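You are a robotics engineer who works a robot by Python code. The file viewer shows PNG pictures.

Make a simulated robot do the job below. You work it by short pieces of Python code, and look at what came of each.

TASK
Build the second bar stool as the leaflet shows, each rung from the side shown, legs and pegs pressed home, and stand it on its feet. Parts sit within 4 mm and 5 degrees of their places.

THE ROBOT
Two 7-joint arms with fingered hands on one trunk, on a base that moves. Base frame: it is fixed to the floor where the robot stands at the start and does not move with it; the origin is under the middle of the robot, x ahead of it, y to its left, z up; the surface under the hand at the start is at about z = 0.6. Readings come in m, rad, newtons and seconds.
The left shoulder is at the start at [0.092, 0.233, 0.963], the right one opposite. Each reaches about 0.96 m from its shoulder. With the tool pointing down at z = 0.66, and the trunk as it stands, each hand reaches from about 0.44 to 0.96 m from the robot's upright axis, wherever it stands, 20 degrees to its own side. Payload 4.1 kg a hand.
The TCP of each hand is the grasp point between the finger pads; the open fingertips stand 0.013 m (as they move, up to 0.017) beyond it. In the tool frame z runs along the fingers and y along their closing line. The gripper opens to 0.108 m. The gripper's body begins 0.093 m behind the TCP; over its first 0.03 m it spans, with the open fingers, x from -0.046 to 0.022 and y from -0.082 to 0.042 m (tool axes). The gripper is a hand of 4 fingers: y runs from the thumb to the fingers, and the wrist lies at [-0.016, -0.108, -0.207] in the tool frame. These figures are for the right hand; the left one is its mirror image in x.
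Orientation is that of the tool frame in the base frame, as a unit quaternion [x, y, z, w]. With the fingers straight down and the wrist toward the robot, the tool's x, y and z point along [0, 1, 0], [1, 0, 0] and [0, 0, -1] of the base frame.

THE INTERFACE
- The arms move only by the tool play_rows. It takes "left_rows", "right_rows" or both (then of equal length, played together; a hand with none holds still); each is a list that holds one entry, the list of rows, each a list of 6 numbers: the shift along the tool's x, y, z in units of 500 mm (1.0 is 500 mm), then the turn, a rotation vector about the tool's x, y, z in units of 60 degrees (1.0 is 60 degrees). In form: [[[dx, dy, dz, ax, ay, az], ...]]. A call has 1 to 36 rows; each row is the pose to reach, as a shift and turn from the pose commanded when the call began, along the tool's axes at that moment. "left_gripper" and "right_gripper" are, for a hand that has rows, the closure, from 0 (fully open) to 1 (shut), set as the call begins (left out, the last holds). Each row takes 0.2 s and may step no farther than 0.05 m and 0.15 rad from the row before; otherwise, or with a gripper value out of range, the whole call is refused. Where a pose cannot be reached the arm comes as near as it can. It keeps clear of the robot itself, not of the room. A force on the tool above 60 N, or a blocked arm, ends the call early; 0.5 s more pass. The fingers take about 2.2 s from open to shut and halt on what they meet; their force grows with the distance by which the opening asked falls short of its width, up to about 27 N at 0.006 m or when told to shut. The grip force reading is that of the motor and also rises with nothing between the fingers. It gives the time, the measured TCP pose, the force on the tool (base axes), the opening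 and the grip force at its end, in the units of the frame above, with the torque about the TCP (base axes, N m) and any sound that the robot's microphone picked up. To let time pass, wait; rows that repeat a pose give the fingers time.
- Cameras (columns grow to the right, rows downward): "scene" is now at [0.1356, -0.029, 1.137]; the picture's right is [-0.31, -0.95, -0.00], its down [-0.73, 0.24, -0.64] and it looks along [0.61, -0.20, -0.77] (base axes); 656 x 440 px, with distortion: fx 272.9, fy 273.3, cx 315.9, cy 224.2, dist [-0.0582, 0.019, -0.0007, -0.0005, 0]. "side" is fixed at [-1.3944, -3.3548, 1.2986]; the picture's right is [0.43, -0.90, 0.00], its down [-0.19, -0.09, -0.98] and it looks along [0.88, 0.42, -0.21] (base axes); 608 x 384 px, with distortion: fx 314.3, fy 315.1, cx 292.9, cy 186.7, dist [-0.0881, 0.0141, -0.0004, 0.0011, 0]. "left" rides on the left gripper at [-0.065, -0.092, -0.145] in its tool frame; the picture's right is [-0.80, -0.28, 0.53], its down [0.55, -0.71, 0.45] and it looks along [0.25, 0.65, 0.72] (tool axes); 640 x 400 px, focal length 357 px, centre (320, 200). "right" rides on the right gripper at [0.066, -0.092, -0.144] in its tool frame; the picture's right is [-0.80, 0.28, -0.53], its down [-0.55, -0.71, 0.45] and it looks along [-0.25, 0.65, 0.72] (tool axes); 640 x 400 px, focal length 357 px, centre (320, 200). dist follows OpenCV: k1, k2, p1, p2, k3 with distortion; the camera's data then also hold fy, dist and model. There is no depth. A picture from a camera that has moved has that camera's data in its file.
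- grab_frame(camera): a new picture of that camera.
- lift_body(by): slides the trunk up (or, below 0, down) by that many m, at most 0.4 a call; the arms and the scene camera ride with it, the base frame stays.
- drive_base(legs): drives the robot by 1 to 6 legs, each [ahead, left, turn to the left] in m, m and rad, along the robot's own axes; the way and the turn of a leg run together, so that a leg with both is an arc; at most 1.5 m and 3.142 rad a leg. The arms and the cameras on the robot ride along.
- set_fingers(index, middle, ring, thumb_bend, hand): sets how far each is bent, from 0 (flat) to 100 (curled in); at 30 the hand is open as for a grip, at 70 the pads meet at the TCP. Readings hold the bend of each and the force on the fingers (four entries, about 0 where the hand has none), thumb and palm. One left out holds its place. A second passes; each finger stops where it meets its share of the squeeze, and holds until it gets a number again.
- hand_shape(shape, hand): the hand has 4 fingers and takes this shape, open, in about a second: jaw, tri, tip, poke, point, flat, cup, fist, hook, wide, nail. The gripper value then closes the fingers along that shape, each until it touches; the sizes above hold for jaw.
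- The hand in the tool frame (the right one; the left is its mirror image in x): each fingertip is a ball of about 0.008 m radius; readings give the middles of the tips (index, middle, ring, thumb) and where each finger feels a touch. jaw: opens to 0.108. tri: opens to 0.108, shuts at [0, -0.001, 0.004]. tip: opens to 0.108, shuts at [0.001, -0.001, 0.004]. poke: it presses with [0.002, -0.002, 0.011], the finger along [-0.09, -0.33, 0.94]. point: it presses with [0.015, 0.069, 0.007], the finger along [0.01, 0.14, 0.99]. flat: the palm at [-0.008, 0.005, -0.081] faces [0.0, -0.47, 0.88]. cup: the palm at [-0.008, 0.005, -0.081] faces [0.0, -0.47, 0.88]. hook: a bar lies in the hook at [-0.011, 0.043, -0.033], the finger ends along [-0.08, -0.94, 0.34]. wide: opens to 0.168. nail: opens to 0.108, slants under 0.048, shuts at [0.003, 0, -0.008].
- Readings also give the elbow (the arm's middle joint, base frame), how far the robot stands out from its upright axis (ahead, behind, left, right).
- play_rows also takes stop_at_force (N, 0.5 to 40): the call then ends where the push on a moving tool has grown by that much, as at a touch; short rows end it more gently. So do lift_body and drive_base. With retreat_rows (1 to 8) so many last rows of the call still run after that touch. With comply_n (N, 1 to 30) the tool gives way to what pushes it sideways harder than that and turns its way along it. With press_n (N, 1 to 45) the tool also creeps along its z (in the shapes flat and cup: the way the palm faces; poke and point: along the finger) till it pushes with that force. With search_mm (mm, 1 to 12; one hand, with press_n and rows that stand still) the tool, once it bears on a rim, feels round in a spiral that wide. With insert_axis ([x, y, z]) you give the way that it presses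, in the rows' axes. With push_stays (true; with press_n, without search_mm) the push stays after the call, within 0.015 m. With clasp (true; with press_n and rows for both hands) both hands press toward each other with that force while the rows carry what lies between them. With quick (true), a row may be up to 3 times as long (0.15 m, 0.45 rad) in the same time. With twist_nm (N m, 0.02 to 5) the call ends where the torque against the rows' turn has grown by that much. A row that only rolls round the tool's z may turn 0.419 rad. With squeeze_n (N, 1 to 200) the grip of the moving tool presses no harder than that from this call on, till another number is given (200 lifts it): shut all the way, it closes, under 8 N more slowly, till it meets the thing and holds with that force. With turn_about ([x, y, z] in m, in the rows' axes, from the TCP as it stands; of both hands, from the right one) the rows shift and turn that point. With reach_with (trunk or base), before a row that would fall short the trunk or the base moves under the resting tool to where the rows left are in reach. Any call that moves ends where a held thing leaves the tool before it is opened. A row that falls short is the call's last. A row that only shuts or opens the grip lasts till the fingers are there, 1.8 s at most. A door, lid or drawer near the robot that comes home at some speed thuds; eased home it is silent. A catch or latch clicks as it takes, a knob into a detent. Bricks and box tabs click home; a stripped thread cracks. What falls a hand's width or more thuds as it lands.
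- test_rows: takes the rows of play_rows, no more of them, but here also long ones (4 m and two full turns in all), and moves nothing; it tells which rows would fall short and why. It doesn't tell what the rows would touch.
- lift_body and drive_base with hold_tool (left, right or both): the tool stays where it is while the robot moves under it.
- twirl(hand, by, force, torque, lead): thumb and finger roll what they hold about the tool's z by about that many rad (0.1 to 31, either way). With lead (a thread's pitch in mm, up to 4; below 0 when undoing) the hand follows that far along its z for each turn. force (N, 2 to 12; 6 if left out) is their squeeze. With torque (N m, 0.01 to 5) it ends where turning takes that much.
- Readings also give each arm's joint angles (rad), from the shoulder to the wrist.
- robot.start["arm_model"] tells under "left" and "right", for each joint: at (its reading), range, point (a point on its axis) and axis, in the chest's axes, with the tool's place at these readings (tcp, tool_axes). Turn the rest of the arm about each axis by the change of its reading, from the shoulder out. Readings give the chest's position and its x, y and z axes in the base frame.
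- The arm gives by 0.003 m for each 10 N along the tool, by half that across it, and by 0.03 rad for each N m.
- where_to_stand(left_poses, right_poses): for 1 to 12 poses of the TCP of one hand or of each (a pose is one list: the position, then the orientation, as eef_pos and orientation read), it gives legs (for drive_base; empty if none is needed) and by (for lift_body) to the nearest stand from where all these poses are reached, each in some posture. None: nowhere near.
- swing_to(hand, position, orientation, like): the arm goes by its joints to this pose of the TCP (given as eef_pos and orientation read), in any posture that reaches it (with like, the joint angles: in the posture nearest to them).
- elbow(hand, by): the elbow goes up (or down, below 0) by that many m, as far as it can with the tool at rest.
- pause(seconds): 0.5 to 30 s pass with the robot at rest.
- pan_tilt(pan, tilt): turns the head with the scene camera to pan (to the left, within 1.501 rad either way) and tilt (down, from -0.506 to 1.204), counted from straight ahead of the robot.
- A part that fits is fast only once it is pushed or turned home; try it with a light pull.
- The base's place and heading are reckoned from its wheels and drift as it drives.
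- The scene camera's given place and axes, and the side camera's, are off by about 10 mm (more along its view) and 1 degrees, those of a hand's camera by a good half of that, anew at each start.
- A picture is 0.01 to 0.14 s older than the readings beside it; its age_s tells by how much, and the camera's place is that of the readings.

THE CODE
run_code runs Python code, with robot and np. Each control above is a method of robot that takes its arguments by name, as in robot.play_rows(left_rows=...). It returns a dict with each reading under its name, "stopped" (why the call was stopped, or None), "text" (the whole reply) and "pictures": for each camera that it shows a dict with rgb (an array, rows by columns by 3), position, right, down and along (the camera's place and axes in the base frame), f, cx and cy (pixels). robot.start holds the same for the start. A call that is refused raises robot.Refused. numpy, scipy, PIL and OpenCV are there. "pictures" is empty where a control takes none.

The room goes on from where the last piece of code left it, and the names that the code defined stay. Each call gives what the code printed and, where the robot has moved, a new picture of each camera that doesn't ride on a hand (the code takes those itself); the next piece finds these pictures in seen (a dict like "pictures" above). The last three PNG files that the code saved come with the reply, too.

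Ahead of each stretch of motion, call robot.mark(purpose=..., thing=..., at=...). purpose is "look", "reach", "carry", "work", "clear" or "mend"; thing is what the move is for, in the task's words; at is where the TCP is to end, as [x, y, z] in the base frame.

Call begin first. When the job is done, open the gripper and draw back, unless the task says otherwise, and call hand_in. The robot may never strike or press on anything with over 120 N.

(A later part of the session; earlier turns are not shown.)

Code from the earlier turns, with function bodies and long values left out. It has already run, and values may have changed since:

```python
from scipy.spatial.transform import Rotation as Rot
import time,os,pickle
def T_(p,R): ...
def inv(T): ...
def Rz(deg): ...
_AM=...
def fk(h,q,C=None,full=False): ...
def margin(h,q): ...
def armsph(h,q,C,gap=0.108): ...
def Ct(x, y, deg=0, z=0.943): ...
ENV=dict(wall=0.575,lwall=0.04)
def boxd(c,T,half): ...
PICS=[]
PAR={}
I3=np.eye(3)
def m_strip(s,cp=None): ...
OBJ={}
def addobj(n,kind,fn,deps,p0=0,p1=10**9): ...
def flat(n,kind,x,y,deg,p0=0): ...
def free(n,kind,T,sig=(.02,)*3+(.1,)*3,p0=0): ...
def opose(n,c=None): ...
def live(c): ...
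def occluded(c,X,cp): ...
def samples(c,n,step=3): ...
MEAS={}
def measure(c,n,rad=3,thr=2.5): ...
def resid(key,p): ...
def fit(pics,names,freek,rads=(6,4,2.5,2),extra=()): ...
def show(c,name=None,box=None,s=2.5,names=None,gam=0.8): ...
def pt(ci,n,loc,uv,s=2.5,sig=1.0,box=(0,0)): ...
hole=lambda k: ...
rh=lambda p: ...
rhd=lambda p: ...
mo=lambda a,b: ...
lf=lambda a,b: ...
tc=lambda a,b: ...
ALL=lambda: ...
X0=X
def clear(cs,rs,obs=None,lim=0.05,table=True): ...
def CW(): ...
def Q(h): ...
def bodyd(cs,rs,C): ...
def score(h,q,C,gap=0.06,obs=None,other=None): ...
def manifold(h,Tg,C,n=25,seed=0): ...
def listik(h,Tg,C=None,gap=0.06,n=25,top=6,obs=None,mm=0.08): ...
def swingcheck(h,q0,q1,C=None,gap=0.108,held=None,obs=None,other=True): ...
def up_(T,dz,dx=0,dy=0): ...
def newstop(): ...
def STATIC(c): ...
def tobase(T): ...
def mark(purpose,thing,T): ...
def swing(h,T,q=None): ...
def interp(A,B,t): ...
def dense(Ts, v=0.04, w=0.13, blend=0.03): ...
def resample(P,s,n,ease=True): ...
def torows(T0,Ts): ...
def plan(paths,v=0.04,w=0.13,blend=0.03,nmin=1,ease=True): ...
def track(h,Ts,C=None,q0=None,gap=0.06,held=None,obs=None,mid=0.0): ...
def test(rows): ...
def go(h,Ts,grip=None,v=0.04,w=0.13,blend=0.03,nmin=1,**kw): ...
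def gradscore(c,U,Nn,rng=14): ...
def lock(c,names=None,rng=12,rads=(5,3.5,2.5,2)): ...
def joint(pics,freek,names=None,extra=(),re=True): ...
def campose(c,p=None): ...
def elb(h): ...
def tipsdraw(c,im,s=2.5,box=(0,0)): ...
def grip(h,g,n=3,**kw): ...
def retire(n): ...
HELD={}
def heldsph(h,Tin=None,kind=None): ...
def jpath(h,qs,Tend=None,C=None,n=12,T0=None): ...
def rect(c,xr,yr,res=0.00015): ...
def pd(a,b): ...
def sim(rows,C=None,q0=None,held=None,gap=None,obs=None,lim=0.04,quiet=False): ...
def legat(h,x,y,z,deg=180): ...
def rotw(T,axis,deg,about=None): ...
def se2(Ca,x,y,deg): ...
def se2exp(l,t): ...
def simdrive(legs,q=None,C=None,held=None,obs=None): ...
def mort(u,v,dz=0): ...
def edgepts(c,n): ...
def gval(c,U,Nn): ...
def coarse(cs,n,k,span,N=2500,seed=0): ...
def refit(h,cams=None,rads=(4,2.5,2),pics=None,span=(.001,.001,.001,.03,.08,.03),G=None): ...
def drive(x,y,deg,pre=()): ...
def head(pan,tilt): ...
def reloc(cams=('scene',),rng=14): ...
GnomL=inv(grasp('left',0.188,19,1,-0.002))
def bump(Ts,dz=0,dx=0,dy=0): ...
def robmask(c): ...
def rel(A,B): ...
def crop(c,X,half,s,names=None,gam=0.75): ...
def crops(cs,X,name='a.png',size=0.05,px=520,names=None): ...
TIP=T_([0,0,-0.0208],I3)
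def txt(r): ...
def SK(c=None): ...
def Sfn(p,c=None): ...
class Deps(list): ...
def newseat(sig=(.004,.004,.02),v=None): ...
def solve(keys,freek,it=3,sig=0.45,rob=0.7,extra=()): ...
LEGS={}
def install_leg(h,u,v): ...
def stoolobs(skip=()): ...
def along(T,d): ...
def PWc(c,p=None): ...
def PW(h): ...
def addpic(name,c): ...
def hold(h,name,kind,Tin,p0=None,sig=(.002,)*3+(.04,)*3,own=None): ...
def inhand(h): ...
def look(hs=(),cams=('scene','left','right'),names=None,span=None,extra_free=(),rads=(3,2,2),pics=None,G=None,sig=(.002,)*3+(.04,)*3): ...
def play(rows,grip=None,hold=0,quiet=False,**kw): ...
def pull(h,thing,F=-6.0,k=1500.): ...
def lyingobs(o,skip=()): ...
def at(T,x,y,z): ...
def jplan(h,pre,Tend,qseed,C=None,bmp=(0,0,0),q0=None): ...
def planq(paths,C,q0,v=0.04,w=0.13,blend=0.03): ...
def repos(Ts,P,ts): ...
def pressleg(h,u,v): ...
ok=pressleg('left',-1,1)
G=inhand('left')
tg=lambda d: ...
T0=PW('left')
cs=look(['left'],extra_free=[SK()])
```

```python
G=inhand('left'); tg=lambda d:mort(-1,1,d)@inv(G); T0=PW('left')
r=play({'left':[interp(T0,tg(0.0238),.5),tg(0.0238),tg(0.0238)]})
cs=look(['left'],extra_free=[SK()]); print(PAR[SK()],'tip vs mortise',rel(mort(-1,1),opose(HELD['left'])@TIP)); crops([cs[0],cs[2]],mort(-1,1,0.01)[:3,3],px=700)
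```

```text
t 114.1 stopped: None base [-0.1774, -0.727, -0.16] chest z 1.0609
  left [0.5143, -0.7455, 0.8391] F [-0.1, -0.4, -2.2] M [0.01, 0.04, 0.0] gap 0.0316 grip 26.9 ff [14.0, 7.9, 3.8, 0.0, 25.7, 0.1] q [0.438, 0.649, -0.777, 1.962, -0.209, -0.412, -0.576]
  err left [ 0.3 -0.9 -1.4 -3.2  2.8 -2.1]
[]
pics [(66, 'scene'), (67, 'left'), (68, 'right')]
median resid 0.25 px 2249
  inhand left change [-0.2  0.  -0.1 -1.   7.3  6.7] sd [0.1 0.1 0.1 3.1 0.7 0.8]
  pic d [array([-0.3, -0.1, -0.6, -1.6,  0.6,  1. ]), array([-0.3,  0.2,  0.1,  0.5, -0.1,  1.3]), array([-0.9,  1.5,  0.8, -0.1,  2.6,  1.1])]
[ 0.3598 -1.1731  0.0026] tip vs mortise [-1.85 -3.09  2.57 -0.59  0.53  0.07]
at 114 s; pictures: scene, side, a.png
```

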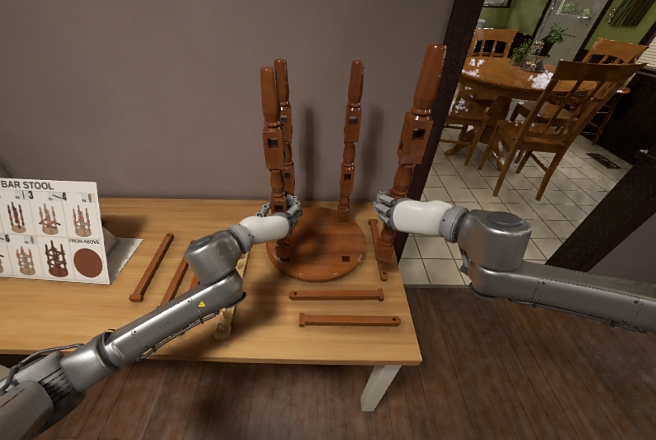

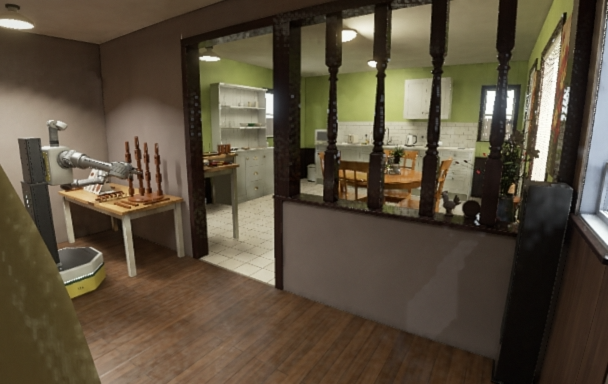

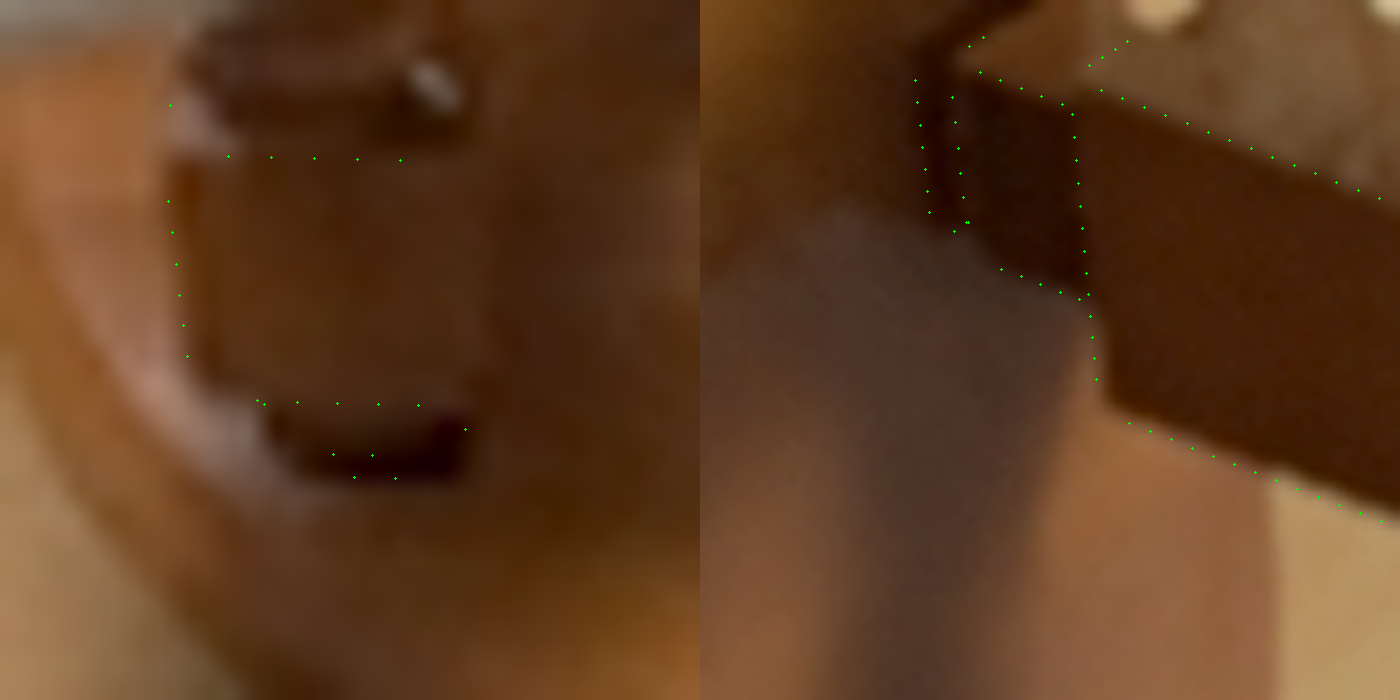

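```python
def enter(h,u,v,gain=0.6):
    e=rel(mort(u,v),opose(HELD[h])@TIP)[:3]/1000; R=mort(u,v)[:3,:3]; T0=PW(h); lat=-R@np.r_[e[:2]*gain,0]; z=e[2]
    mark('work','press the leg into the seat',up_(T0,-z-0.0208))
    Ts=[up_(T0,-d,*(lat[:2]*f)) for d,f in ((0.3*z,0.6),(0.6*z,1),(z,1),(z+.002,1),(z+.005,1),(z+.009,1),(z+.013,1),(z+.017,1))]
    r=play({h:Ts},stop_at_force=6); print('  shoulder',rel(mort(u,v),opose(HELD[h])))
    if r['stopped']: return False
    T0=PW(h); r=play({h:[up_(T0,-d) for d in (0.003,0.006,0.009,0.012,0.014,0.016)]},stop_at_force=15); print('  shoulder',rel(mort(u,v),opose(HELD[h])))
    if 'snap' not in r['text']: return False
    pull(h,'leg',-5.0,1700.); return True
ok=enter('left',-1,1); print(ok)
```

```text
t 116.2 stopped: None base [-0.1774, -0.727, -0.16] chest z 1.0609
  left [0.5151, -0.7464, 0.8181] F [0.6, -0.3, -3.6] M [-0.03, 0.02, -0.04] gap 0.0315 grip 26.7 ff [14.8, 7.9, 3.3, 0.1, 25.5, 0.0] q [0.405, 0.618, -0.768, 1.922, -0.239, -0.367, -0.586]
  err left [-2.  -1.1 -0.3  2.2 -3.2 -0.3]
[]
  shoulder [-1.04 -1.26  3.9  -0.54  0.47  0.08]
t 117.8 stopped: stopped in row 6 (left hand): the force on the tool changed by as much as was asked; the commanded pose now lies on the row's line, as far along as the tool got base [-0.1774, -0.727, -0.16] chest z 1.0608
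  left [0.5156, -0.7458, 0.815] F [3.6, -0.9, 1.2] M [0.01, 0.02, 0.01] gap 0.0318 grip 26.7 ff [14.2, 7.7, 3.5, 0.0, 25.7, 0.0] q [0.394, 0.606, -0.761, 1.909, -0.255, -0.353, -0.592]
  err left [ -1.7  -1.4 -13.1   2.    7.9  -1.7]
['heard: snap', "stopped in row 6 (left hand): the force on the tool changed by as much as was asked; the commanded pose now lies on the row's line, as far along as the tool got"]
  shoulder [-4.17 -2.27  1.03 -0.43  0.92  0.18]
t 119.1 stopped: None base [-0.1774, -0.727, -0.16] chest z 1.0604
  left [0.5154, -0.7459, 0.8153] F [3.6, 0.2, -4.6] M [-0.05, 0.03, 0.03] gap 0.0317 grip 26.8 ff [13.6, 7.5, 3.1, 0.1, 25.1, 0.0] q [0.403, 0.616, -0.771, 1.92, -0.241, -0.374, -0.585]
  err left [  0.2   0.1   3.3   1.2 -15.5  -0.1]
[]
  rose 0.3 mm of 3.6
True
at 119 s; pictures: scene, side
```

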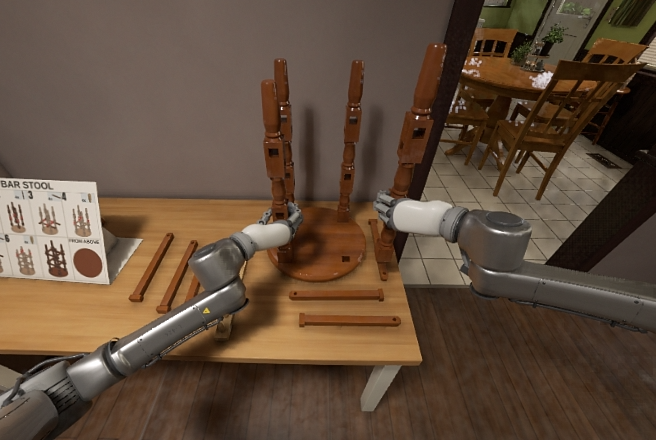

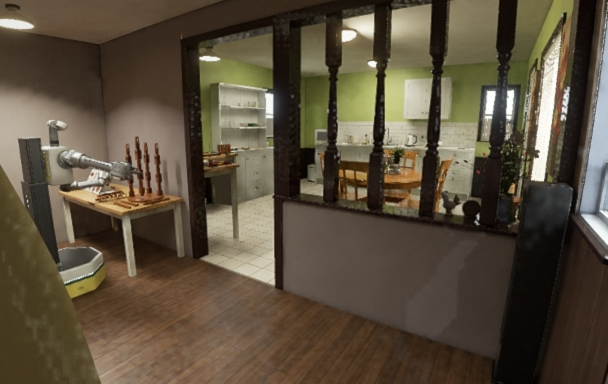

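```python
install_leg('left',-1,1); newseat()
mark('clear','near left leg',along(PW('left'),[0,0,-0.08]))
T0=PW('left'); r=play({'left':[up_(T0,-0.002)]*5},{'left':0.42})
TLw=up_(mort(-1,1,0.075),0,-0.07,0.09)@inv(GnomL)
TR1=mort(-1,-1,0.0268)@inv(inhand('right'))
rows=plan({'left':[along(PW('left'),[0,0,-0.06]),TLw],'right':[up_(TR1,0.04),TR1]},v=0.02,w=0.07,blend=0.015); sim(rows,obs=stoolobs())
mark('carry','leg to the near right mortise',TR1)
r=play(rows,hold=1)
cs=look(['right'],extra_free=[SK()]); print(PAR[SK()],'tip vs mortise',rel(mort(-1,-1),opose(HELD['right'])@TIP)); crops(cs[:2],mort(-1,-1,0.01)[:3,3],px=700)
```

```text
t 120.6 stopped: None base [-0.1774, -0.727, -0.16] chest z 1.0611
  left [0.5127, -0.7461, 0.815] F [-0.3, 0.0, -0.2] M [-0.01, -0.03, 0.0] gap 0.0633 grip 0.1 ff [0.0, 0.0, 0.1, 0.1, 0.0, 0.0] q [0.396, 0.614, -0.768, 1.922, -0.246, -0.367, -0.586]
  err left [ 2.8  0.7  0.5 -3.8 -4.8  1.6]
['left_mean force: [0.51, -0.17, -0.15]', 'right_mean force: [-0.13, 0.06, -3.13]']
  sim left 10 rows err 0.0001 margin 0.18 [ 0.45  1.09 -0.75  2.33  0.18 -0.58 -0.41] elb [-0.2  -0.62  0.9 ]
  sim right 10 rows err 0.0002 margin 0.31 [ 0.84  0.96 -1.2   2.   -0.15 -0.5   0.03] elb [-0.09 -1.67  0.93]
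    {'l:L-1+1': (0.007, 0, 0), 'r:held-seat': (0.006, 0, 9)}
t 124.0 stopped: None base [-0.1774, -0.727, -0.16] chest z 1.0602
  left [0.4579, -0.648, 0.8853] F [-0.1, 0.0, 0.5] M [0.0, 0.02, 0.03] gap 0.0633 grip 0.0 ff [0.0, 0.1, 0.0, 0.1, 0.0, 0.1] q [0.459, 1.1, -0.759, 2.335, 0.171, -0.578, -0.401]
  right [0.4835, -0.9289, 0.8452] F [-0.1, -0.4, -3.8] M [-0.01, 0.03, 0.02] gap 0.0288 grip 27.1 ff [14.4, 9.2, 3.8, 0.1, 27.5, 0.0] q [0.845, 0.962, -1.196, 2.021, -0.129, -0.517, 0.016]
  err left [ 0.3  1.4  1.4 -3.9 -2.3  5.7]
  err right [-0.1 -1.  -2.4  3.5 -3.1 -4. ]
[]
pics [(69, 'scene'), (70, 'left'), (71, 'right')]
median resid 0.22 px 2370
  inhand right change [ 0.1 -0.3 -0.4 -5.7  3.8 -3. ] sd [0.1 0.1 0.2 3.  1.1 1.2]
  pic d [array([ 0. ,  0.3, -0.5, -1.1,  0.3,  0.8]), array([ 0.6, -0.3,  0.6, -1. , -0.9,  0.6]), array([-1.5,  0.7,  0.6,  0.4, -0.6,  0.7])]
[ 0.36   -1.1734  0.0024] tip vs mortise [ 2.07 -0.1   7.31  0.2  -0.36  0.48]
at 124 s; pictures: scene, side, a.png
```

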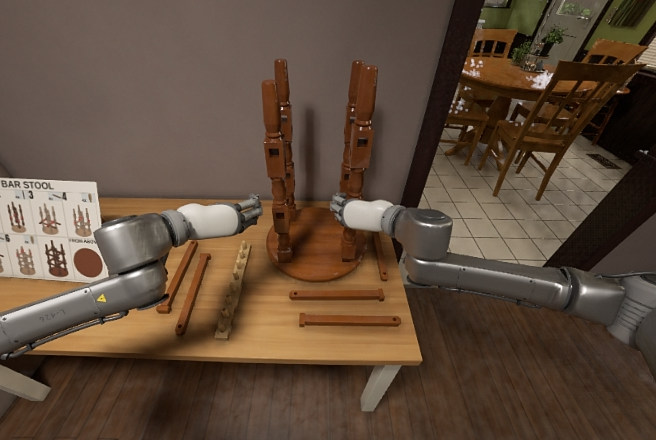

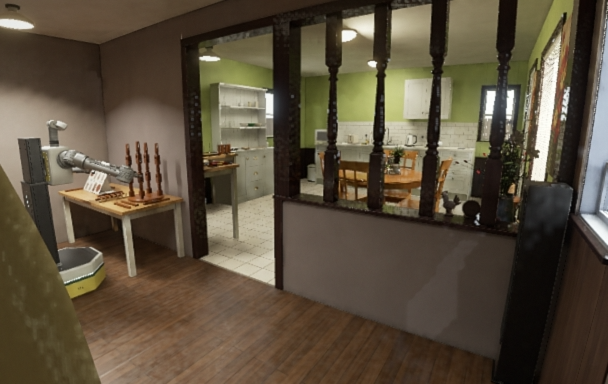

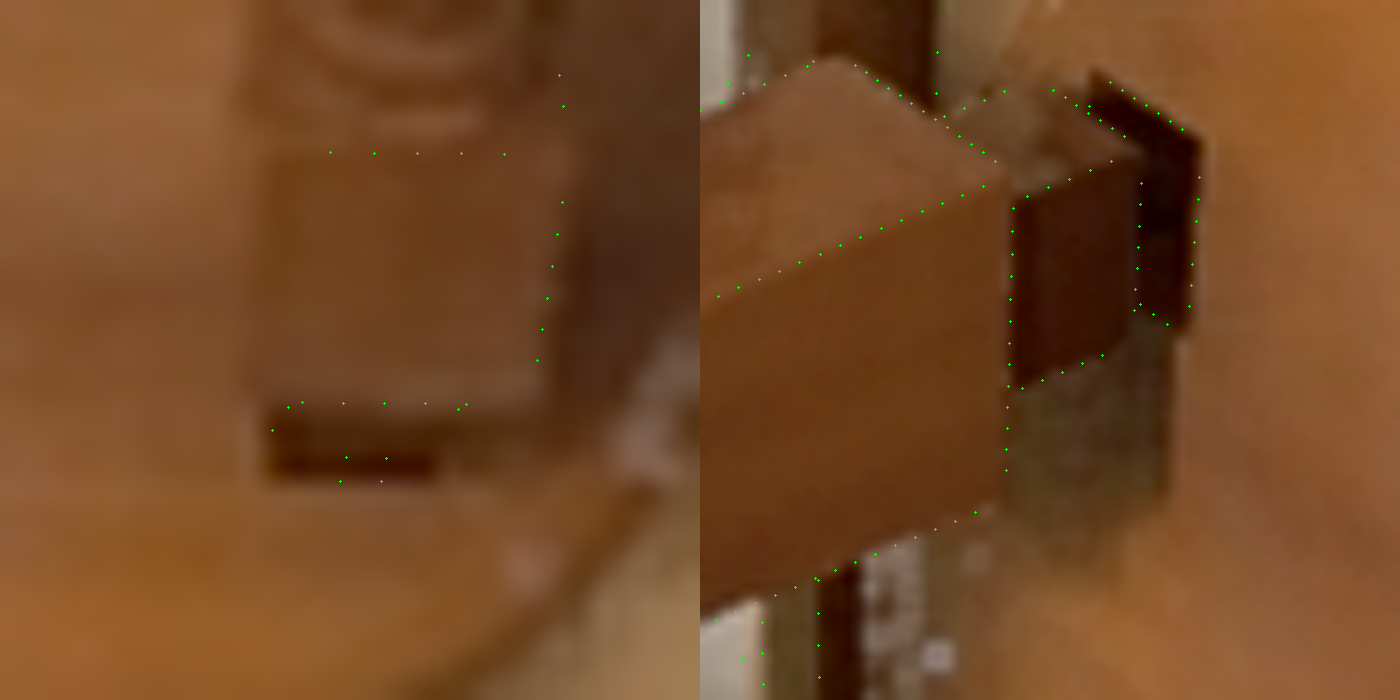

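```python
ok=enter('right',-1,-1); print(ok)
```

```text
t 126.1 stopped: None base [-0.1774, -0.727, -0.16] chest z 1.0602
  right [0.4849, -0.9302, 0.8208] F [0.0, 0.8, -3.4] M [0.02, 0.02, 0.04] gap 0.0288 grip 27.4 ff [14.4, 9.2, 3.8, 0.1, 27.5, 0.0] q [0.792, 0.927, -1.178, 1.974, -0.176, -0.483, 0.009]
  err right [-0.6  0.9 -1.   2.2  2.2 -1.2]
[]
  shoulder [ 0.35  0.35  4.15  0.25 -0.31  0.5 ]
t 127.7 stopped: stopped in row 5 (right hand): the force on the tool changed by as much as was asked; the commanded pose now lies on the row's line, as far along as the tool got base [-0.1774, -0.727, -0.16] chest z 1.0609
  right [0.4839, -0.93, 0.8171] F [-1.3, 1.8, 2.0] M [-0.01, -0.03, -0.01] gap 0.0291 grip 26.3 ff [15.2, 9.1, 4.2, 0.0, 27.0, 0.0] q [0.771, 0.92, -1.168, 1.963, -0.197, -0.475, 0.003]
  err right [  0.6   0.5 -13.    0.6  10.2  -0.9]
['heard: snap', "stopped in row 5 (right hand): the force on the tool changed by as much as was asked; the commanded pose now lies on the row's line, as far along as the tool got"]
  shoulder [-0.89  1.    1.15  0.29  0.28  0.55]
t 129.0 stopped: None base [-0.1774, -0.727, -0.16] chest z 1.0606
  right [0.4839, -0.93, 0.8167] F [1.0, 2.4, -6.6] M [0.03, 0.0, -0.01] gap 0.0291 grip 26.9 ff [15.6, 9.6, 3.9, 0.0, 26.1, 0.0] q [0.78, 0.925, -1.173, 1.972, -0.185, -0.48, 0.007]
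  err right [  0.    0.    4.5  -0.1 -11.7   1.7]
[]
  rose -0.4 mm of 4.1
True
at 129 s; pictures: scene, side
```

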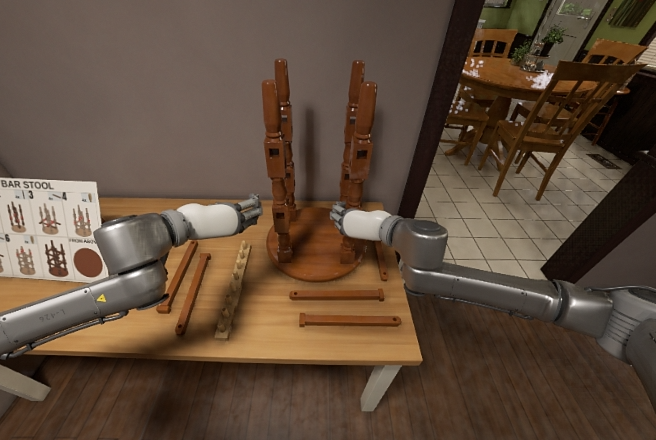

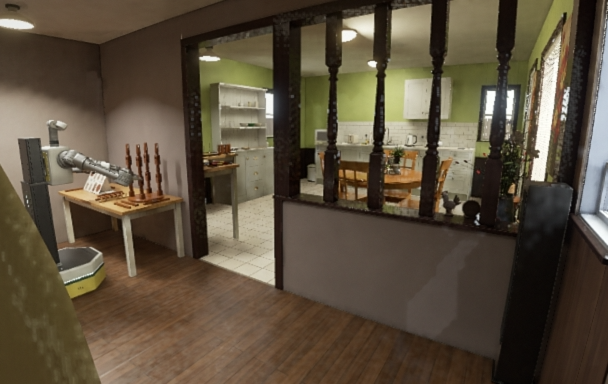

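```python
install_leg('right',-1,-1); newseat()
mark('clear','near right leg',along(PW('right'),[0,0,-0.06]))
T0=PW('right'); r=play({'right':[up_(T0,-0.003)]*5},{'right':0.42})
cs=look(extra_free=[SK()]); print(PAR[SK()])
for k in list(MEAS):
    if k[1] not in OBJ or k[1] not in live(PICS[k[0]]): del MEAS[k]
use=[c for c in PICS if c['id'] not in(17,23,30,31,32,39) and not(24<=c['id']<=35 and c['cam']=='scene' and c['id']>24)]
keys=[k for k in MEAS if k[0] in [c['id'] for c in use]]
fr=[k for k in ALL() if k not in('W2',)]+['pic%d'%c['id'] for c in use]
t0=time.time(); sd,md=solve(keys,fr,2,rob=0.6,extra=X0); print(time.time()-t0,md,len(keys))
for k in ('cam_scene','cam_left','cam_right','zt','leg','rung','seat','th',SK())+tuple(LEGS): print(k,PAR[k],sd[k])
```

```text
t 130.5 stopped: None base [-0.1774, -0.727, -0.16] chest z 1.0607
  right [0.4845, -0.9311, 0.8155] F [-0.5, 0.1, 0.5] M [0.01, 0.01, 0.0] gap 0.062 grip 0.1 ff [0.0, 0.0, 0.1, 0.0, 0.0, 0.0] q [0.773, 0.923, -1.169, 1.967, -0.19, -0.476, 0.003]
  err right [-0.8  1.   1.1  0.4 -0.3 -0.5]
['left_mean force: [-0.1, 0.09, -0.01]', 'right_mean force: [0.22, 0.42, 0.22]']
pics [(72, 'scene'), (73, 'left'), (74, 'right')]
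median resid 0.22 px 2264
  pic d [array([ 0. ,  0.3, -0.4, -1.2,  0.2,  0.9]), array([ 0.7, -0.3,  1. , -1. , -0.7,  0.8]), array([-1.6,  0.5,  0.5, -0.6,  0.1,  0.3])]
[ 0.3603 -1.1735  0.0025]
21.981302499771118 0.19393742719171397 531
cam_scene [ 0.0023  0.0006 -0.0076 -0.0187 -0.0039 -0.0203] [0.0003 0.0003 0.0004 0.0005 0.0005 0.0005]
cam_left [ 0.005  -0.0008 -0.0004 -0.0046 -0.0032  0.0014] [0.0003 0.0002 0.0003 0.0005 0.0005 0.0004]
cam_right [ 0.0065 -0.0029 -0.0103 -0.0111 -0.      0.0046] [0.0002 0.0002 0.0003 0.0005 0.0004 0.0004]
zt [0.6003] [0.0002]
leg [0.0394 0.0209 0.0233 0.049  0.1267 0.212  0.1747 0.1513 0.1874 0.0207] [0.     0.0001 0.0001 0.0001 0.0001 0.0001 0.0001 0.0001 0.0001 0.    ]
rung [0.0199 0.0194 0.2435 0.2333 0.0048 0.0141 0.0311 0.0186 0.0082 0.0105] [0.0001 0.0001 0.0002 0.0001 0.     0.0001 0.0001 0.0001 0.0002 0.0002]
seat [0.0928 0.0236] [0.0001 0.0001]
th [0.0316] [0.0001]
S72 [ 0.3589 -1.1736  0.0025] [0.0006 0.0005 0.0012]
L+1+1 [-0.0002  0.      0.0002 -0.0008 -0.0001 -0.0029] [0.0001 0.0001 0.0001 0.0004 0.0005 0.0015]
L+1-1 [ 0.0001 -0.0001  0.0001 -0.0009 -0.001   0.0023] [0.0001 0.0001 0.0001 0.0004 0.0006 0.002 ]
L-1+1 [-0.0001 -0.      0.0001 -0.0009  0.0004 -0.    ] [0.0001 0.0001 0.0001 0.0006 0.0006 0.0025]
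L-1-1 [-0.0001 -0.      0.0002 -0.0005  0.0005  0.0031] [0.0001 0.0001 0.0001 0.0006 0.0009 0.0025]
at 130 s; pictures: scene, side
```

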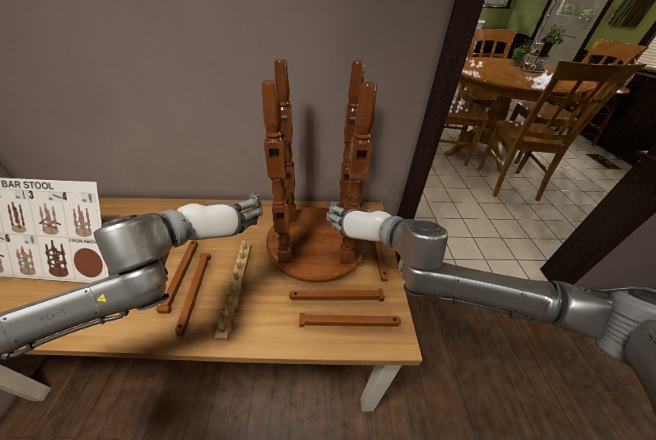

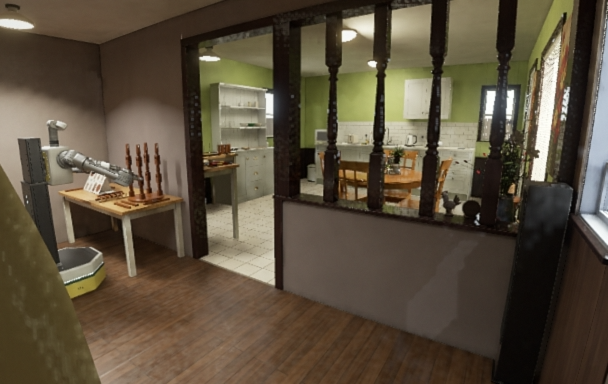

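```python
def slotL(p,kind,side,lev):
    a=p['seat'][0]; s=p['leg']; w=s[0]/2
    if kind=='H': return T_([-a-w,side*a,s[8]+lev*s[6]],I3)
    return T_([side*a,-a-w,s[7]+lev*s[6]],Rz(90))
def slot(kind,side,lev,d=0.0): return opose('S')@slotL(PAR,kind,side,lev)@T_([-d,0,0],I3)
def rgrasp(h,xm=0.011,beta=12,dz=0.0005):
    b=np.radians(beta); z=np.array([np.sin(b),0,-np.cos(b)]); lead=np.array([np.cos(b),0,np.sin(b)]); x=lead*(1 if h=='right' else -1); R=np.c_[x,np.cross(z,x),z]
    mid=np.array([-0.0095 if h=='right' else 0.0095,0,0.004]); return T_(np.array([xm,0,dz])-R@mid,R)
def best(h,T,C,gap=0.02,n=10,obs=None,seeds=()):
    obs=obs or stoolobs(); qs=manifold(h,T,C,n)
    if not qs: return None
    sc_=[(min(score(h,q,C,gap,obs),0.02)*20+min(margin(h,q),0.6),q) for q in qs]; s,q=max(sc_,key=lambda x:x[0]); return q
def rep(tag,h,T,C,gap=0.02,n=10,obs=None):
    obs=obs or stoolobs(); q=best(h,T,C,gap,n,obs)
    print(tag,h,None if q is None else (q.round(2),'m%.2f'%margin(h,q),clear(*armsph(h,q,C,gap),obs,0.025),'body %.2f'%bodyd(*armsph(h,q,C,gap),C).min(),fk(h,q,C,True)[1][3].round(2)))
for st in((-0.35,-1.2,0,1.2),):
    C=Ct(*st); print(st)
    rep('r5','right',opose('r5')@rgrasp('right'),C); rep('r7','right',opose('r7')@rgrasp('right'),C); rep('r3','right',opose('r3')@rgrasp('right'),C)
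    rep('r6','left',opose('r6')@rgrasp('left'),C); rep('r2','left',opose('r2')@rgrasp('left'),C)
    for d in(0.26,0.04):
        for side in(1,-1):
            rep('L%+d %.2f'%(side,d),'right',slot('L',side,0,d)@rgrasp('right'),C); rep('H%+d %.2f'%(side,d),'left',slot('H',side,0,d)@rgrasp('left'),C)
```

```text
(-0.35, -1.2, 0, 1.2)
r5 right (array([ 0.82,  0.79, -1.9 ,  1.74, -0.21, -0.84,  2.26]), 'm0.67', {'seat': (0.014, 4)}, 'body 0.19', array([-0.01, -1.66,  1.02]))
r7 right None
r3 right None
r6 left (array([-0.29, -0.14, -0.54,  1.78, -0.36, -0.93,  0.51]), 'm0.26', {}, 'body -0.03', array([-0.36, -1.03,  0.83]))
r2 left (array([-0.05,  0.08, -0.01,  1.59, -0.58, -1.37,  1.71]), 'm0.48', {}, 'body 0.05', array([-0.27, -0.93,  0.82]))
L+1 0.26 right (array([ 0.79,  0.17,  0.35,  1.01,  0.25, -1.19, -0.12]), 'm0.57', {}, 'body 0.11', array([ 0.03, -1.47,  0.96]))
H+1 0.26 left (array([ 1.6 ,  0.32, -1.98,  2.07, -1.72,  1.59,  0.59]), 'm0.41', {}, 'body 0.10', array([ 0.12, -0.98,  1.22]))
L-1 0.26 right (array([ 1.18,  1.25, -1.71,  1.61, -2.14,  0.36, -1.99]), 'm0.72', {}, 'body 0.24', array([-0.04, -1.74,  1.21]))
H-1 0.26 left (array([ 1.64, -0.05, -1.81,  1.58, -1.54,  1.7 ,  0.45]), 'm0.30', {}, 'body 0.10', array([ 0.09, -1.12,  1.19]))
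L+1 0.04 right (array([ 1.45,  0.53, -2.06,  0.85, -1.31,  0.31, -2.38]), 'm0.51', {'L+1-1': (0.001, 0)}, 'body 0.17', array([ 0.11, -1.51,  1.18]))
H+1 0.04 left (array([ 1.67,  0.46, -2.06,  1.91,  1.4 , -1.47, -2.85]), 'm0.16', {'L-1+1': (0.001, 0)}, 'body 0.16', array([ 0.12, -0.94,  1.26]))
L-1 0.04 right (array([ 1.41,  0.83, -2.11,  1.91,  0.21, -0.77,  2.33]), 'm0.45', {'L-1-1': (0.001, 0)}, 'body 0.20', array([ 0.08, -1.62,  1.2 ]))
H-1 0.04 left (array([ 1.53,  0.08, -1.74,  1.45,  1.42, -1.78, -2.94]), 'm0.06', {'L-1-1': (0.001, 0)}, 'body 0.12', array([ 0.11, -1.07,  1.17]))
at 130 s; pictures: none, as the robot has not moved
```

```python
def fkb(h,Qs):
    m=_AM[h]; N=len(Qs); R=np.tile(I3,(N,1,1)); t=np.zeros((N,3)); P=np.empty((N,7,3)); A=np.empty((N,7,3))
    for i in range(7):
        a=m['ax'][i]; p=m['pt'][i]; P[:,i]=R@p+t; A[:,i]=R@a
        K=np.array([[0,-a[2],a[1]],[a[2],0,-a[0]],[-a[1],a[0],0]]); th=(Qs[:,i]-m['at'][i])[:,None,None]
        Ri=I3+np.sin(th)*K+(1-np.cos(th))*(K@K); R=R@Ri; t=P[:,i]-R@p
    return R@m['T'][:3,:3],R@m['T'][:3,3]+t,P,A
def ikb(h,Tc,Q0,it=35):
    m=_AM[h]; Qs=Q0.copy(); lo,hi=m['rng'][:,0]+.03,m['rng'][:,1]-.03
    for k in range(it+1):
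        R,t,P,A=fkb(h,Qs); e=np.c_[Tc[:,:3,3]-t,0.3*Rot.from_matrix(Tc[:,:3,:3]@R.transpose(0,2,1)).as_rotvec()]; n=np.linalg.norm(e,axis=1)
        if k==it: break
        e*=np.minimum(1,0.15/np.maximum(n,1e-9))[:,None]
        J=np.concatenate([np.cross(A,t[:,None]-P),0.3*A],2).transpose(0,2,1)
        dq=(J.transpose(0,2,1)@np.linalg.solve(J@J.transpose(0,2,1)+5e-4*np.eye(6),e[...,None]))[...,0]
        Qs=np.clip(Qs+dq,lo,hi)
    return Qs,n,P,A
SEEDS=np.array([[q1,q2,q3,1.6,q5,-1.1,q7] for q1,q2,q3,q5 in((0.2,0.1,0.3,-0.3),(0.3,0.3,-0.3,0),(0.6,0.6,-0.9,0.2),(1.0,0.8,-1.4,0.3),(1.4,0.7,-1.9,0.4),(0.5,1.2,0.0,1.0)) for q7 in(-0.8,1.6)])
def evalb(h,Ts,Cs,obs=None):
    # best margin for each (stand,pose); arm links checked against body and obstacles
    obs=obs or stoolobs(); nC,nT,nS=len(Cs),len(Ts),len(SEEDS); Cs=np.array(Cs); Tc=(np.linalg.inv(Cs)[:,None]@np.array(Ts)[None]); Tc=np.repeat(Tc.reshape(-1,4,4),nS,0)
    Qs,n,P,A=ikb(h,Tc,np.tile(SEEDS,(nC*nT,1))); r=_AM[h]['rng']; mg=np.minimum(Qs-r[:,0],r[:,1]-Qs).min(1); mg=np.minimum(mg,(Qs[:,3]-0.3))
    fe=P[:,4]+A[:,4]*((P[:,5]-P[:,4])*A[:,4]).sum(1)[:,None]
    pts=np.stack([(P[:,1]+P[:,3]*2)/3,P[:,3],P[:,4],(P[:,4]*2+fe)/3,(P[:,4]+2*fe)/3,fe,P[:,5]],1); rad=np.array([.06,.064,.058,.054,.05,.047,.05])
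    f=pts.reshape(-1,3); bd=(boxd(f,T_([0,0,-.1],I3),np.array([.15,.15,.19])).reshape(-1,7)-rad).min(1)
    Cw=np.repeat(Cs,nT*nS,0); w=(pts@Cw[:,:3,:3].transpose(0,2,1)+Cw[:,None,:3,3]).reshape(-1,3)
    d=np.minimum(np.minimum(ENV['wall']-w[:,0],ENV['lwall']-w[:,1]),boxd(w,T_([0.281,-0.717,0.55],I3),np.array([0.306,0.711,0.05])))
    for T,hf in obs.values(): d=np.minimum(d,boxd(w,T,hf))
    d=(d.reshape(-1,7)-rad).min(1)
    s=np.minimum(np.minimum(mg,0.2+bd*8),d*15); s[(n>0.002)|(Qs[:,5]>0.1)|(np.abs(Qs[:,4])>1.9)]=-1
    s=s.reshape(nC,nT,nS); j=s.argmax(2); return s.max(2),np.take_along_axis(Qs.reshape(nC,nT,nS,7),j[...,None,None],2)[:,:,0]
def basefree(x,y,deg):
    return x<-0.19 and np.hypot(x-0.04,y+1.37)>0.42 and np.hypot(x-0.04,y+0.06)>0.42 and y<-0.36
def stands(jobs,xs,ys,ds,zs,top=6,obs=None):
    G=[(x,y,d,z) for x in xs for y in ys for d in ds for z in zs if basefree(x,y,d)]; Cs=[Ct(*g) for g in G]; S=[];QQ=[]
    for h,Ts in jobs: s,q=evalb(h,Ts,Cs,obs); S.append(s);QQ.append(q)
    S=np.hstack(S); QQ=np.concatenate(QQ,1); o=np.argsort(-(np.minimum(S,.5).min(1)+0.1*np.minimum(S,.6).mean(1)))
    for i in o[:top]: print(np.round(G[i],2),S[i].round(2))
    return [G[i] for i in o],QQ[o]
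gR=rgrasp('right'); gL=rgrasp('left')
t0=time.time()
print('right: r5 r7 L-1 L+1')
G_,QQ=stands([('right',[opose('r5')@gR,opose('r7')@gR]+[slot('L',s,0,d)@gR for s in(-1,1) for d in(.26,.0)])],(-.4,-.32,-.24),(-1.0,-1.15,-1.3,-1.45),(0,20),(1.06,1.14,1.22)); print(QQ[0].round(2))
print('left: r6 r2 H+1 H-1')
G_,QQ=stands([('left',[opose('r6')@gL,opose('r2')@gL]+[slot('H',s,0,d)@gL for s in(1,-1) for d in(.26,.0)])],(-.45,-.38,-.3),(-1.2,-1.35,-1.5,-1.6),(0,20,40),(1.06,1.14,1.22)); print(QQ[0].round(2),time.time()-t0)
```

```text
right: r5 r7 L-1 L+1
[-0.24 -1.   20.    1.14] [0.41 0.05 0.5  0.15 0.94 0.19]
[-0.32 -1.15 20.    1.06] [ 0.21  0.38  0.4   0.09  0.84 -0.07]
[-0.32 -1.   20.    1.22] [ 0.78 -1.    0.8   0.49  0.75  0.2 ]
[-0.4  -1.15 20.    1.22] [ 0.81 -1.    0.82  0.59  0.81 -0.03]
[-0.4  -1.3  20.    1.22] [ 0.83 -1.    0.63  0.66  1.01 -0.05]
[-0.24 -1.   20.    1.22] [ 0.52 -1.    0.62  0.33  1.04  0.29]
[[-0.74  1.18 -0.46  2.   -0.58 -0.42  1.98]
 [ 0.7   0.86 -0.52  0.36  1.77 -1.55 -1.81]
 [-0.49  0.68  0.8   2.01  1.11 -1.32  0.05]
 [ 0.84  1.86 -1.94  2.36 -0.35 -0.64  2.41]
 [-0.15  1.05  0.37  1.53  1.18 -1.07  0.13]
 [ 1.03  1.63 -1.81  1.95  0.25 -0.43  2.01]]
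left: r6 r2 H+1 H-1
[-0.38 -1.35 20.    1.22] [0.9  0.79 0.19 0.24 0.3  0.17]
[-0.45 -1.5   0.    1.22] [0.97 0.46 0.18 0.29 0.16 0.27]
[-0.38 -1.5  20.    1.22] [0.96 0.39 0.15 0.29 0.21 0.21]
[-0.45 -1.35  0.    1.22] [0.87 0.82 0.14 0.26 0.36 0.15]
[-0.45 -1.5  20.    1.14] [0.87 0.35 0.09 0.29 0.24 0.28]
[-0.45 -1.35 20.    1.14] [0.82 0.74 0.17 0.29 0.22 0.09]
[[ 0.63  0.57 -1.59  1.61 -0.08 -0.73  1.65]
 [ 0.46  0.48 -0.78  1.09 -0.   -1.19  2.06]
 [ 1.59  0.48 -2.16  2.33  1.04 -1.58 -2.67]
 [ 1.18  0.29 -1.44  1.35  0.73 -1.77  2.63]
 [ 1.94 -0.1  -2.08  2.07  1.53 -1.29 -2.52]
 [ 1.24 -0.14 -1.43  1.    0.75 -1.83  2.69]] 4.230960369110107
at 130 s; pictures: none, as the robot has not moved
```

```python
def basefree(x,y,deg):
    return (x<-0.19 or y<-1.66) and x<0.15 and np.hypot(x-0.04,y+1.37)>0.42 and np.hypot(x-0.04,y+0.06)>0.42 and y<-0.36
for lev,zs in((0,(1.14,1.22,1.3)),(1,(1.3,1.42))):
    print('level',lev)
    G_,QQ=stands([('left',[slot('H',s,lev,d)@gL for s in(1,-1) for d in(.26,-.02)])],(-.45,-.35,-.25,-.15),(-1.35,-1.5,-1.65,-1.8),(0,20,40,60),zs,top=5); print(QQ[0].round(2))
    G_,QQ=stands([('left',[slot('H',s,lev,d)@gL for s in(1,-1) for d in(.26,-.02)]),('right',[slot('L',s,lev,d)@gR for s in(-1,1) for d in(.26,-.02)])],(-.45,-.38,-.3,-.22),(-1.2,-1.35,-1.5,-1.65),(0,15,30,45),zs,top=5); print(QQ[0].round(2))
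```

```text
level 0
[-0.35 -1.8   0.    1.3 ] [0.74 0.16 0.46 0.58]
[-0.25 -1.8   0.    1.3 ] [0.64 0.16 0.29 0.49]
[-0.15 -1.8  20.    1.3 ] [0.61 0.16 0.27 0.43]
[-0.15 -1.8   0.    1.3 ] [0.56 0.16 0.22 0.47]
[-0.45 -1.65  0.    1.3 ] [0.5  0.16 0.24 0.49]
[[-0.41  1.   -0.04  1.77  0.23 -1.21  1.96]
 [ 0.88  1.14 -1.65  1.05  0.9  -0.85  2.31]
 [-0.23  0.11  0.26  2.06 -0.4  -1.51  1.33]
 [ 0.42  0.24  0.2   1.25 -0.46 -1.43  1.51]]
[-0.3  -1.65 45.    1.22] [ 0.5  -0.03  0.13  0.39  0.36  0.59  0.73 -0.04]
[-0.3  -1.65 45.    1.14] [ 0.38 -0.02  0.06  0.36  0.23  0.49  0.58 -0.07]
[-0.38 -1.5  30.    1.22] [ 0.16  0.16  0.25  0.29  0.49  0.6   1.02 -0.29]
[-0.3  -1.65 30.    1.14] [ 0.2   0.16 -0.07  0.23  0.27  0.58  0.74 -0.29]
[-0.38 -1.5  30.    1.14] [ 0.04  0.16  0.22  0.25  0.33  0.6   0.88 -0.3 ]
[[ 1.08  0.86 -1.61  2.    0.49 -1.51  2.47]
 [ 1.3   0.11 -1.57  0.78  0.8  -1.2   2.09]
 [ 0.16 -0.05 -0.78  1.97 -0.61 -1.88  1.43]
 [ 1.28 -0.01 -1.54  1.1   0.7  -1.53  2.37]
 [-0.08  0.14 -0.18  2.15 -0.3  -1.52  0.99]
 [ 1.1   0.61 -1.59  1.65  0.53 -1.42  2.4 ]
 [ 0.26  0.93 -0.57  1.78  0.29 -1.22  1.58]
 [ 1.15  0.64 -1.61  1.16  0.7  -0.99  2.07]]
level 1
[-0.35 -1.8   0.    1.42] [0.63 0.35 0.34 0.5 ]
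[-0.25 -1.8  20.    1.42] [0.57 0.31 0.31 0.46]
[-0.15 -1.8  40.    1.42] [0.59 0.24 0.3  0.5 ]
[-0.35 -1.65  0.    1.42] [0.39 0.44 0.24 0.34]
[-0.45 -1.65  0.    1.42] [0.4  0.38 0.24 0.47]
[[-0.47  1.08  0.04  1.89  0.33 -1.29  1.96]
 [ 0.95  1.25 -1.64  1.2   0.91 -0.92  2.3 ]
 [-0.12  0.04  0.37  2.17 -0.44 -1.63  1.13]
 [ 0.48  0.19  0.32  1.35 -0.54 -1.51  1.36]]
[-0.38 -1.2   0.    1.42] [0.2  0.09 0.28 0.15 0.83 0.74 0.53 0.06]
[-0.3  -1.65 45.    1.42] [ 0.53  0.15  0.21  0.36  0.42  0.6   0.79 -0.04]
[-0.3  -1.65 45.    1.3 ] [ 0.36  0.18  0.07  0.35  0.2   0.48  0.56 -0.08]
[-0.38 -1.35 15.    1.42] [ 0.18  0.28  0.33  0.22  0.62  0.74  0.98 -0.13]
[-0.45 -1.35 15.    1.3 ] [ 0.15  0.28  0.28  0.23  0.59  0.74  0.87 -0.21]
[[ 1.78  0.19 -2.3   2.32  1.36 -1.24 -2.21]
 [ 0.64 -0.15 -0.36  1.15 -0.54 -1.91  2.05]
 [ 1.8  -0.13 -2.    1.86  1.72 -1.4  -2.42]
 [ 1.2  -0.13 -1.36  0.8   0.79 -1.85  2.82]
 [ 0.27  0.47 -0.16  1.68  0.52 -1.17  0.35]
 [ 1.11  0.67 -1.73  1.7   0.33 -0.88  1.96]
 [ 1.19  0.69 -1.73  0.83  1.72 -0.31  0.48]
 [ 1.03 -0.19  0.42  0.52 -0.25 -0.78  0.25]]
at 130 s; pictures: none, as the robot has not moved
```

```python
print('right: r5 r7 L-1 L+1')
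G_,QQ=stands([('right',[opose('r5')@gR,opose('r7')@gR]+[slot('L',s,0,d)@gR for s in(-1,1) for d in(.26,.04)])],(-.4,-.34,-.28,-.22),(-1.1,-1.2,-1.3,-1.4),(0,15,30,45),(1.06,1.12,1.18)); print(QQ[0].round(2))
print('right: r1 r2 H+1 H-1')
G_,QQ=stands([('right',[opose('r1')@gR,opose('r2')@gR]+[slot('H',s,0,d)@gR for s in(1,-1) for d in(.26,.04)])],(-.45,-.38,-.3),(-.45,-.55,-.65,-.75),(15,0,-15,-30),(1.14,1.22,1.28)); print(QQ[0].round(2))
print('both: r5 r7 L-1 L+1 | r6 r2 H+1 H-1')
G_,QQ=stands([('right',[opose('r5')@gR]+[slot('L',s,0,d)@gR for s in(-1,1) for d in(.26,.04)]),('left',[opose('r6')@gL]+[slot('H',s,0,d)@gL for s in(1,-1) for d in(.26,.04)])],(-.45,-.38,-.3),(-1.3,-1.4,-1.5,-1.6),(10,20,30,40),(1.16,1.22,1.28)); print(QQ[0].round(2))
```

```text
right: r5 r7 L-1 L+1
[-0.4  -1.4  45.    1.06] [0.29 0.4  0.21 0.18 0.73 0.67]
[-0.4  -1.3  45.    1.06] [0.2  0.33 0.26 0.14 0.81 0.63]
[-0.34 -1.1  45.    1.06] [0.14 0.38 0.42 0.17 0.65 0.5 ]
[-0.34 -1.1  30.    1.06] [0.29 0.06 0.39 0.13 0.92 0.45]
[-0.4  -1.1  30.    1.18] [ 0.68 -1.    0.69  0.49  0.84  0.69]
[-0.4  -1.3  15.    1.18] [ 0.74 -1.    0.56  0.6   1.03  0.44]
[[-0.21  0.02 -0.03  2.23 -0.27 -1.42  0.76]
 [ 0.65  0.92 -0.26  0.7   1.63 -1.4  -1.17]
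 [ 0.38  2.16 -1.39  2.31 -0.04 -0.51  2.58]
 [ 0.25  1.21 -0.45  2.33  0.52 -1.57  1.76]
 [-0.08  1.1   0.27  1.78  0.78 -1.26  0.91]
 [ 1.26  1.5  -1.73  1.78  0.81 -0.79  1.89]]
right: r1 r2 H+1 H-1
[-0.38 -0.45 15.    1.28] [0.44 0.54 0.56 0.68 0.86 0.62]
[-0.38 -0.45  0.    1.28] [0.44 0.49 0.56 0.69 0.9  0.45]
[ -0.3   -0.45 -15.     1.28] [0.41 0.49 0.54 0.66 0.98 0.63]
[-0.45 -0.55 15.    1.28] [0.4  0.44 0.45 0.62 0.72 0.71]
[-0.3  -0.45 15.    1.28] [0.39 0.51 0.45 0.69 0.8  0.71]
[-0.38 -0.45 15.    1.22] [0.39 0.46 0.49 0.67 0.71 0.71]
[[ 0.    0.04 -0.22  1.29 -0.62 -1.46  2.23]
 [-0.13  0.14 -0.15  1.42 -0.56 -1.4   2.16]
 [-0.37  0.3   0.65  1.95 -0.09 -1.44  1.31]
 [-0.1   1.12 -0.25  1.52  0.42 -1.32  2.15]
 [ 0.25  0.48  1.51  1.32 -0.26 -1.15  0.4 ]
 [ 0.37  1.4  -1.27  0.92  1.07 -0.6   2.09]]
both: r5 r7 L-1 L+1 | r6 r2 H+1 H-1
[-0.38 -1.5  30.    1.28] [0.78 0.62 0.78 1.06 0.68 0.9  0.23 0.52 0.26 0.32]
[-0.38 -1.5  20.    1.28] [0.72 0.71 0.83 0.9  0.33 1.04 0.26 0.43 0.34 0.22]
[-0.45 -1.5  30.    1.22] [0.9  0.67 0.85 0.9  0.34 0.89 0.2  0.56 0.2  0.25]
[-0.38 -1.5  40.    1.22] [0.82 0.39 0.58 0.92 0.72 0.83 0.17 0.51 0.27 0.21]
[-0.38 -1.4  20.    1.28] [0.87 0.66 0.81 0.96 0.6  0.96 0.27 0.31 0.37 0.17]
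[-0.38 -1.5  30.    1.22] [0.83 0.49 0.7  1.02 0.67 0.99 0.16 0.42 0.25 0.21]
[[ 0.5   0.48 -1.46  1.36 -0.14 -1.07  2.22]
 [-0.01  0.24 -0.09  1.89 -0.02 -1.24  0.76]
 [ 0.76  0.67 -1.33  1.65  0.22 -1.23  2.01]
 [ 0.73  1.02 -1.31  1.36  0.46 -0.63  1.73]
 [ 1.09  0.6  -1.69  1.    0.66 -0.67  1.9 ]
 [ 0.68  0.51 -1.61  1.2   0.06 -0.27  1.44]
 [ 0.19  0.12 -0.61  1.82 -0.47 -1.78  1.65]
 [ 1.13  0.3  -1.53  1.2   0.64 -1.49  2.46]
 [ 1.57  0.16 -2.17  2.06  1.05 -1.51 -2.74]
 [ 1.13 -0.01 -1.53  1.14  0.63 -1.69  2.61]]
at 130 s; pictures: none, as the robot has not moved
```

```python
print('right: r5 r3 L-1 L+1')
G_,QQ=stands([('right',[opose('r5')@gR,opose('r3')@gR]+[slot('L',s,0,d)@gR for s in(-1,1) for d in(.26,.04)])],(-.42,-.36,-.3,-.24),(-0.9,-1.0,-1.1,-1.2),(0,10,20,30,40),(1.12,1.18,1.24)); print(QQ[0].round(2))
print('right: r5 L+1')
G_,QQ=stands([('right',[opose('r5')@gR]+[slot('L',s,0,d)@gR for s in(1,) for d in(.26,.04)])],(-.42,-.36,-.3,),(-1.0,-1.1,-1.175),(0,10,20),(1.18,1.24)); print(QQ[0].round(2))
```

```text
right: r5 r3 L-1 L+1
[-0.36 -1.1  40.    1.24] [0.52 0.53 0.7  0.48 0.9  0.72]
[-0.42 -1.1  40.    1.18] [0.57 0.45 0.7  0.46 0.74 0.67]
[-0.36 -1.   30.    1.24] [0.64 0.56 0.74 0.61 0.44 0.62]
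[-0.36 -1.   20.    1.18] [0.79 0.44 0.84 0.56 0.6  0.59]
[-0.24 -0.9  20.    1.24] [0.57 0.51 0.7  0.43 0.61 0.7 ]
[-0.3  -1.   30.    1.24] [0.51 0.51 0.72 0.43 0.84 0.72]
[[-0.59  0.12  0.34  1.87  0.38 -0.71  0.25]
 [ 0.58  0.17 -0.09  0.83  0.9  -1.13 -0.96]
 [-0.41  0.42  0.97  1.82  0.86 -1.27 -0.07]
 [-0.67  1.4  -0.32  2.03 -0.09 -0.61  2.06]
 [-0.14  0.84  0.66  1.2   0.97 -1.02 -0.05]
 [ 0.24  1.55 -1.17  1.51  0.09 -0.25  2.22]]
right: r5 L+1
[-0.36 -1.1  20.    1.24] [0.84 0.86 0.71]
[-0.3  -1.   20.    1.24] [0.71 0.81 0.72]
[-0.3  -1.1  20.    1.24] [0.76 1.11 0.72]
[-0.3  -1.1  10.    1.24] [0.79 1.03 0.65]
[-0.3  -1.   20.    1.18] [0.64 0.95 0.72]
[-0.36 -1.18 20.    1.24] [0.79 1.02 0.7 ]
[[-0.14  0.99 -0.88  1.68 -0.37 -0.53  1.88]
 [ 0.66  1.31 -1.24  1.16  1.66 -0.29  0.37]
 [ 1.01  1.19 -1.79  1.4   0.4  -0.31  1.94]]
at 130 s; pictures: none, as the robot has not moved
```

```python
Cn=Ct(-0.34,-1.05,30,1.22); Tg=opose('r5')@gR; Th=up_(Tg,0.13,-0.04,-0.02)
Tpre=CW()@inv(Cn)@Th; print(Tpre[:3,3])
paths={'right':jplan('right',[along(PW('right'),[0,0,-0.06])],Tpre,[-0.1,0.7,-0.4,1.9,0.0,-0.9,1.3],bmp=(0.04,0,0))}
rows0=plan(paths); q,*_=sim(rows0,obs=stoolobs())
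Cl=up_(CW(),1.22-CW()[2,3]); simdrive([se2(Cl,-0.34,-1.05,30)],q,Cl,obs=stoolobs())
q,*_=sim(planq({'right':[up_(Tg,0.04),Tg]},Cn,q),Cn,q,obs=stoolobs(),gap={'right':.045})
hs={'right':heldsph('right',inv(gR),'rung')}
Tp=slot('L',1,0,0.27)@gR
q,*_=sim(planq({'right':[up_(Tg,0.05),up_(Tg,0.16,0,-0.2),up_(Tp,0,-0.05,-0.03),Tp]},Cn,q),Cn,q,obs=stoolobs(),gap={'right':.02},held=hs)
q,*_=sim(planq({'right':[slot('L',1,0,0.042)@gR]},Cn,q),Cn,q,obs=stoolobs(),gap={'right':.02},held={})
```

```text
[-0.1815 -1.6615  0.5861]
  sim right 22 rows err 0.0002 margin 0.21 [-0.94  0.88 -0.05  2.21  0.04 -0.56  1.26] elb [-0.61 -1.67  0.93]
    {'r:L-1-1': (0.008, 1, 0)}
  drive [[0.111 0.098 0.524]] {'l:L-1+1': (0.049, 2, 0.0)}
  sim right 5 rows err 0.0000 margin 0.27 [-0.64  0.71 -0.22  1.81 -0.02 -0.45  1.18] elb [-0.22 -1.52  0.98]
    {'r:seat': (0.008, 4, 4), 'r:table': (0.026, 5, 4)}
  sim right 16 rows err 0.0002 margin 0.05 [ 0.4   1.55 -1.51  1.07  0.62  0.33  1.66] elb [ 0.09 -1.51  1.2 ]
    {'r:held-table': (0.016, 4, 0), 'r:seat': (0.029, 4, 0), 'r:held-L-1-1': (0.027, 17, 9), 'r:held-L+1-1': (0.017, 17, 15)}
  sim right 8 rows err 0.0002 margin 0.92 [ 0.35  1.48 -1.08  1.59  0.51 -0.36  1.64] elb [ 0.09 -1.51  1.17]
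    {'r:L+1-1': (0.003, 0, 7), 'r:L-1-1': (0.033, 31, 7)}
at 130 s; pictures: none, as the robot has not moved
```

```python
import inspect, time
print(np.round(PW('right'),4)); print(np.round(PW('left'),4)); print(np.round(CW(),4))
```

```text
[[-0.3481 -0.025   0.9371  0.2619]
 [-0.011   0.9997  0.0226 -1.2666]
 [-0.9374 -0.0025 -0.3483  0.8156]
 [ 0.      0.      0.      1.    ]]
[[ 0.3271 -0.0033  0.945   0.1915]
 [-0.0039 -1.     -0.0021 -0.9919]
 [ 0.945  -0.003  -0.3271  0.8858]
 [ 0.      0.      0.      1.    ]]
[[ 1.     -0.0001  0.0035 -0.4211]
 [ 0.0001  1.      0.0003 -1.1724]
 [-0.0035 -0.0003  1.      1.0607]
 [ 0.      0.      0.      1.    ]]
at 130 s; pictures: none, as the robot has not moved
```

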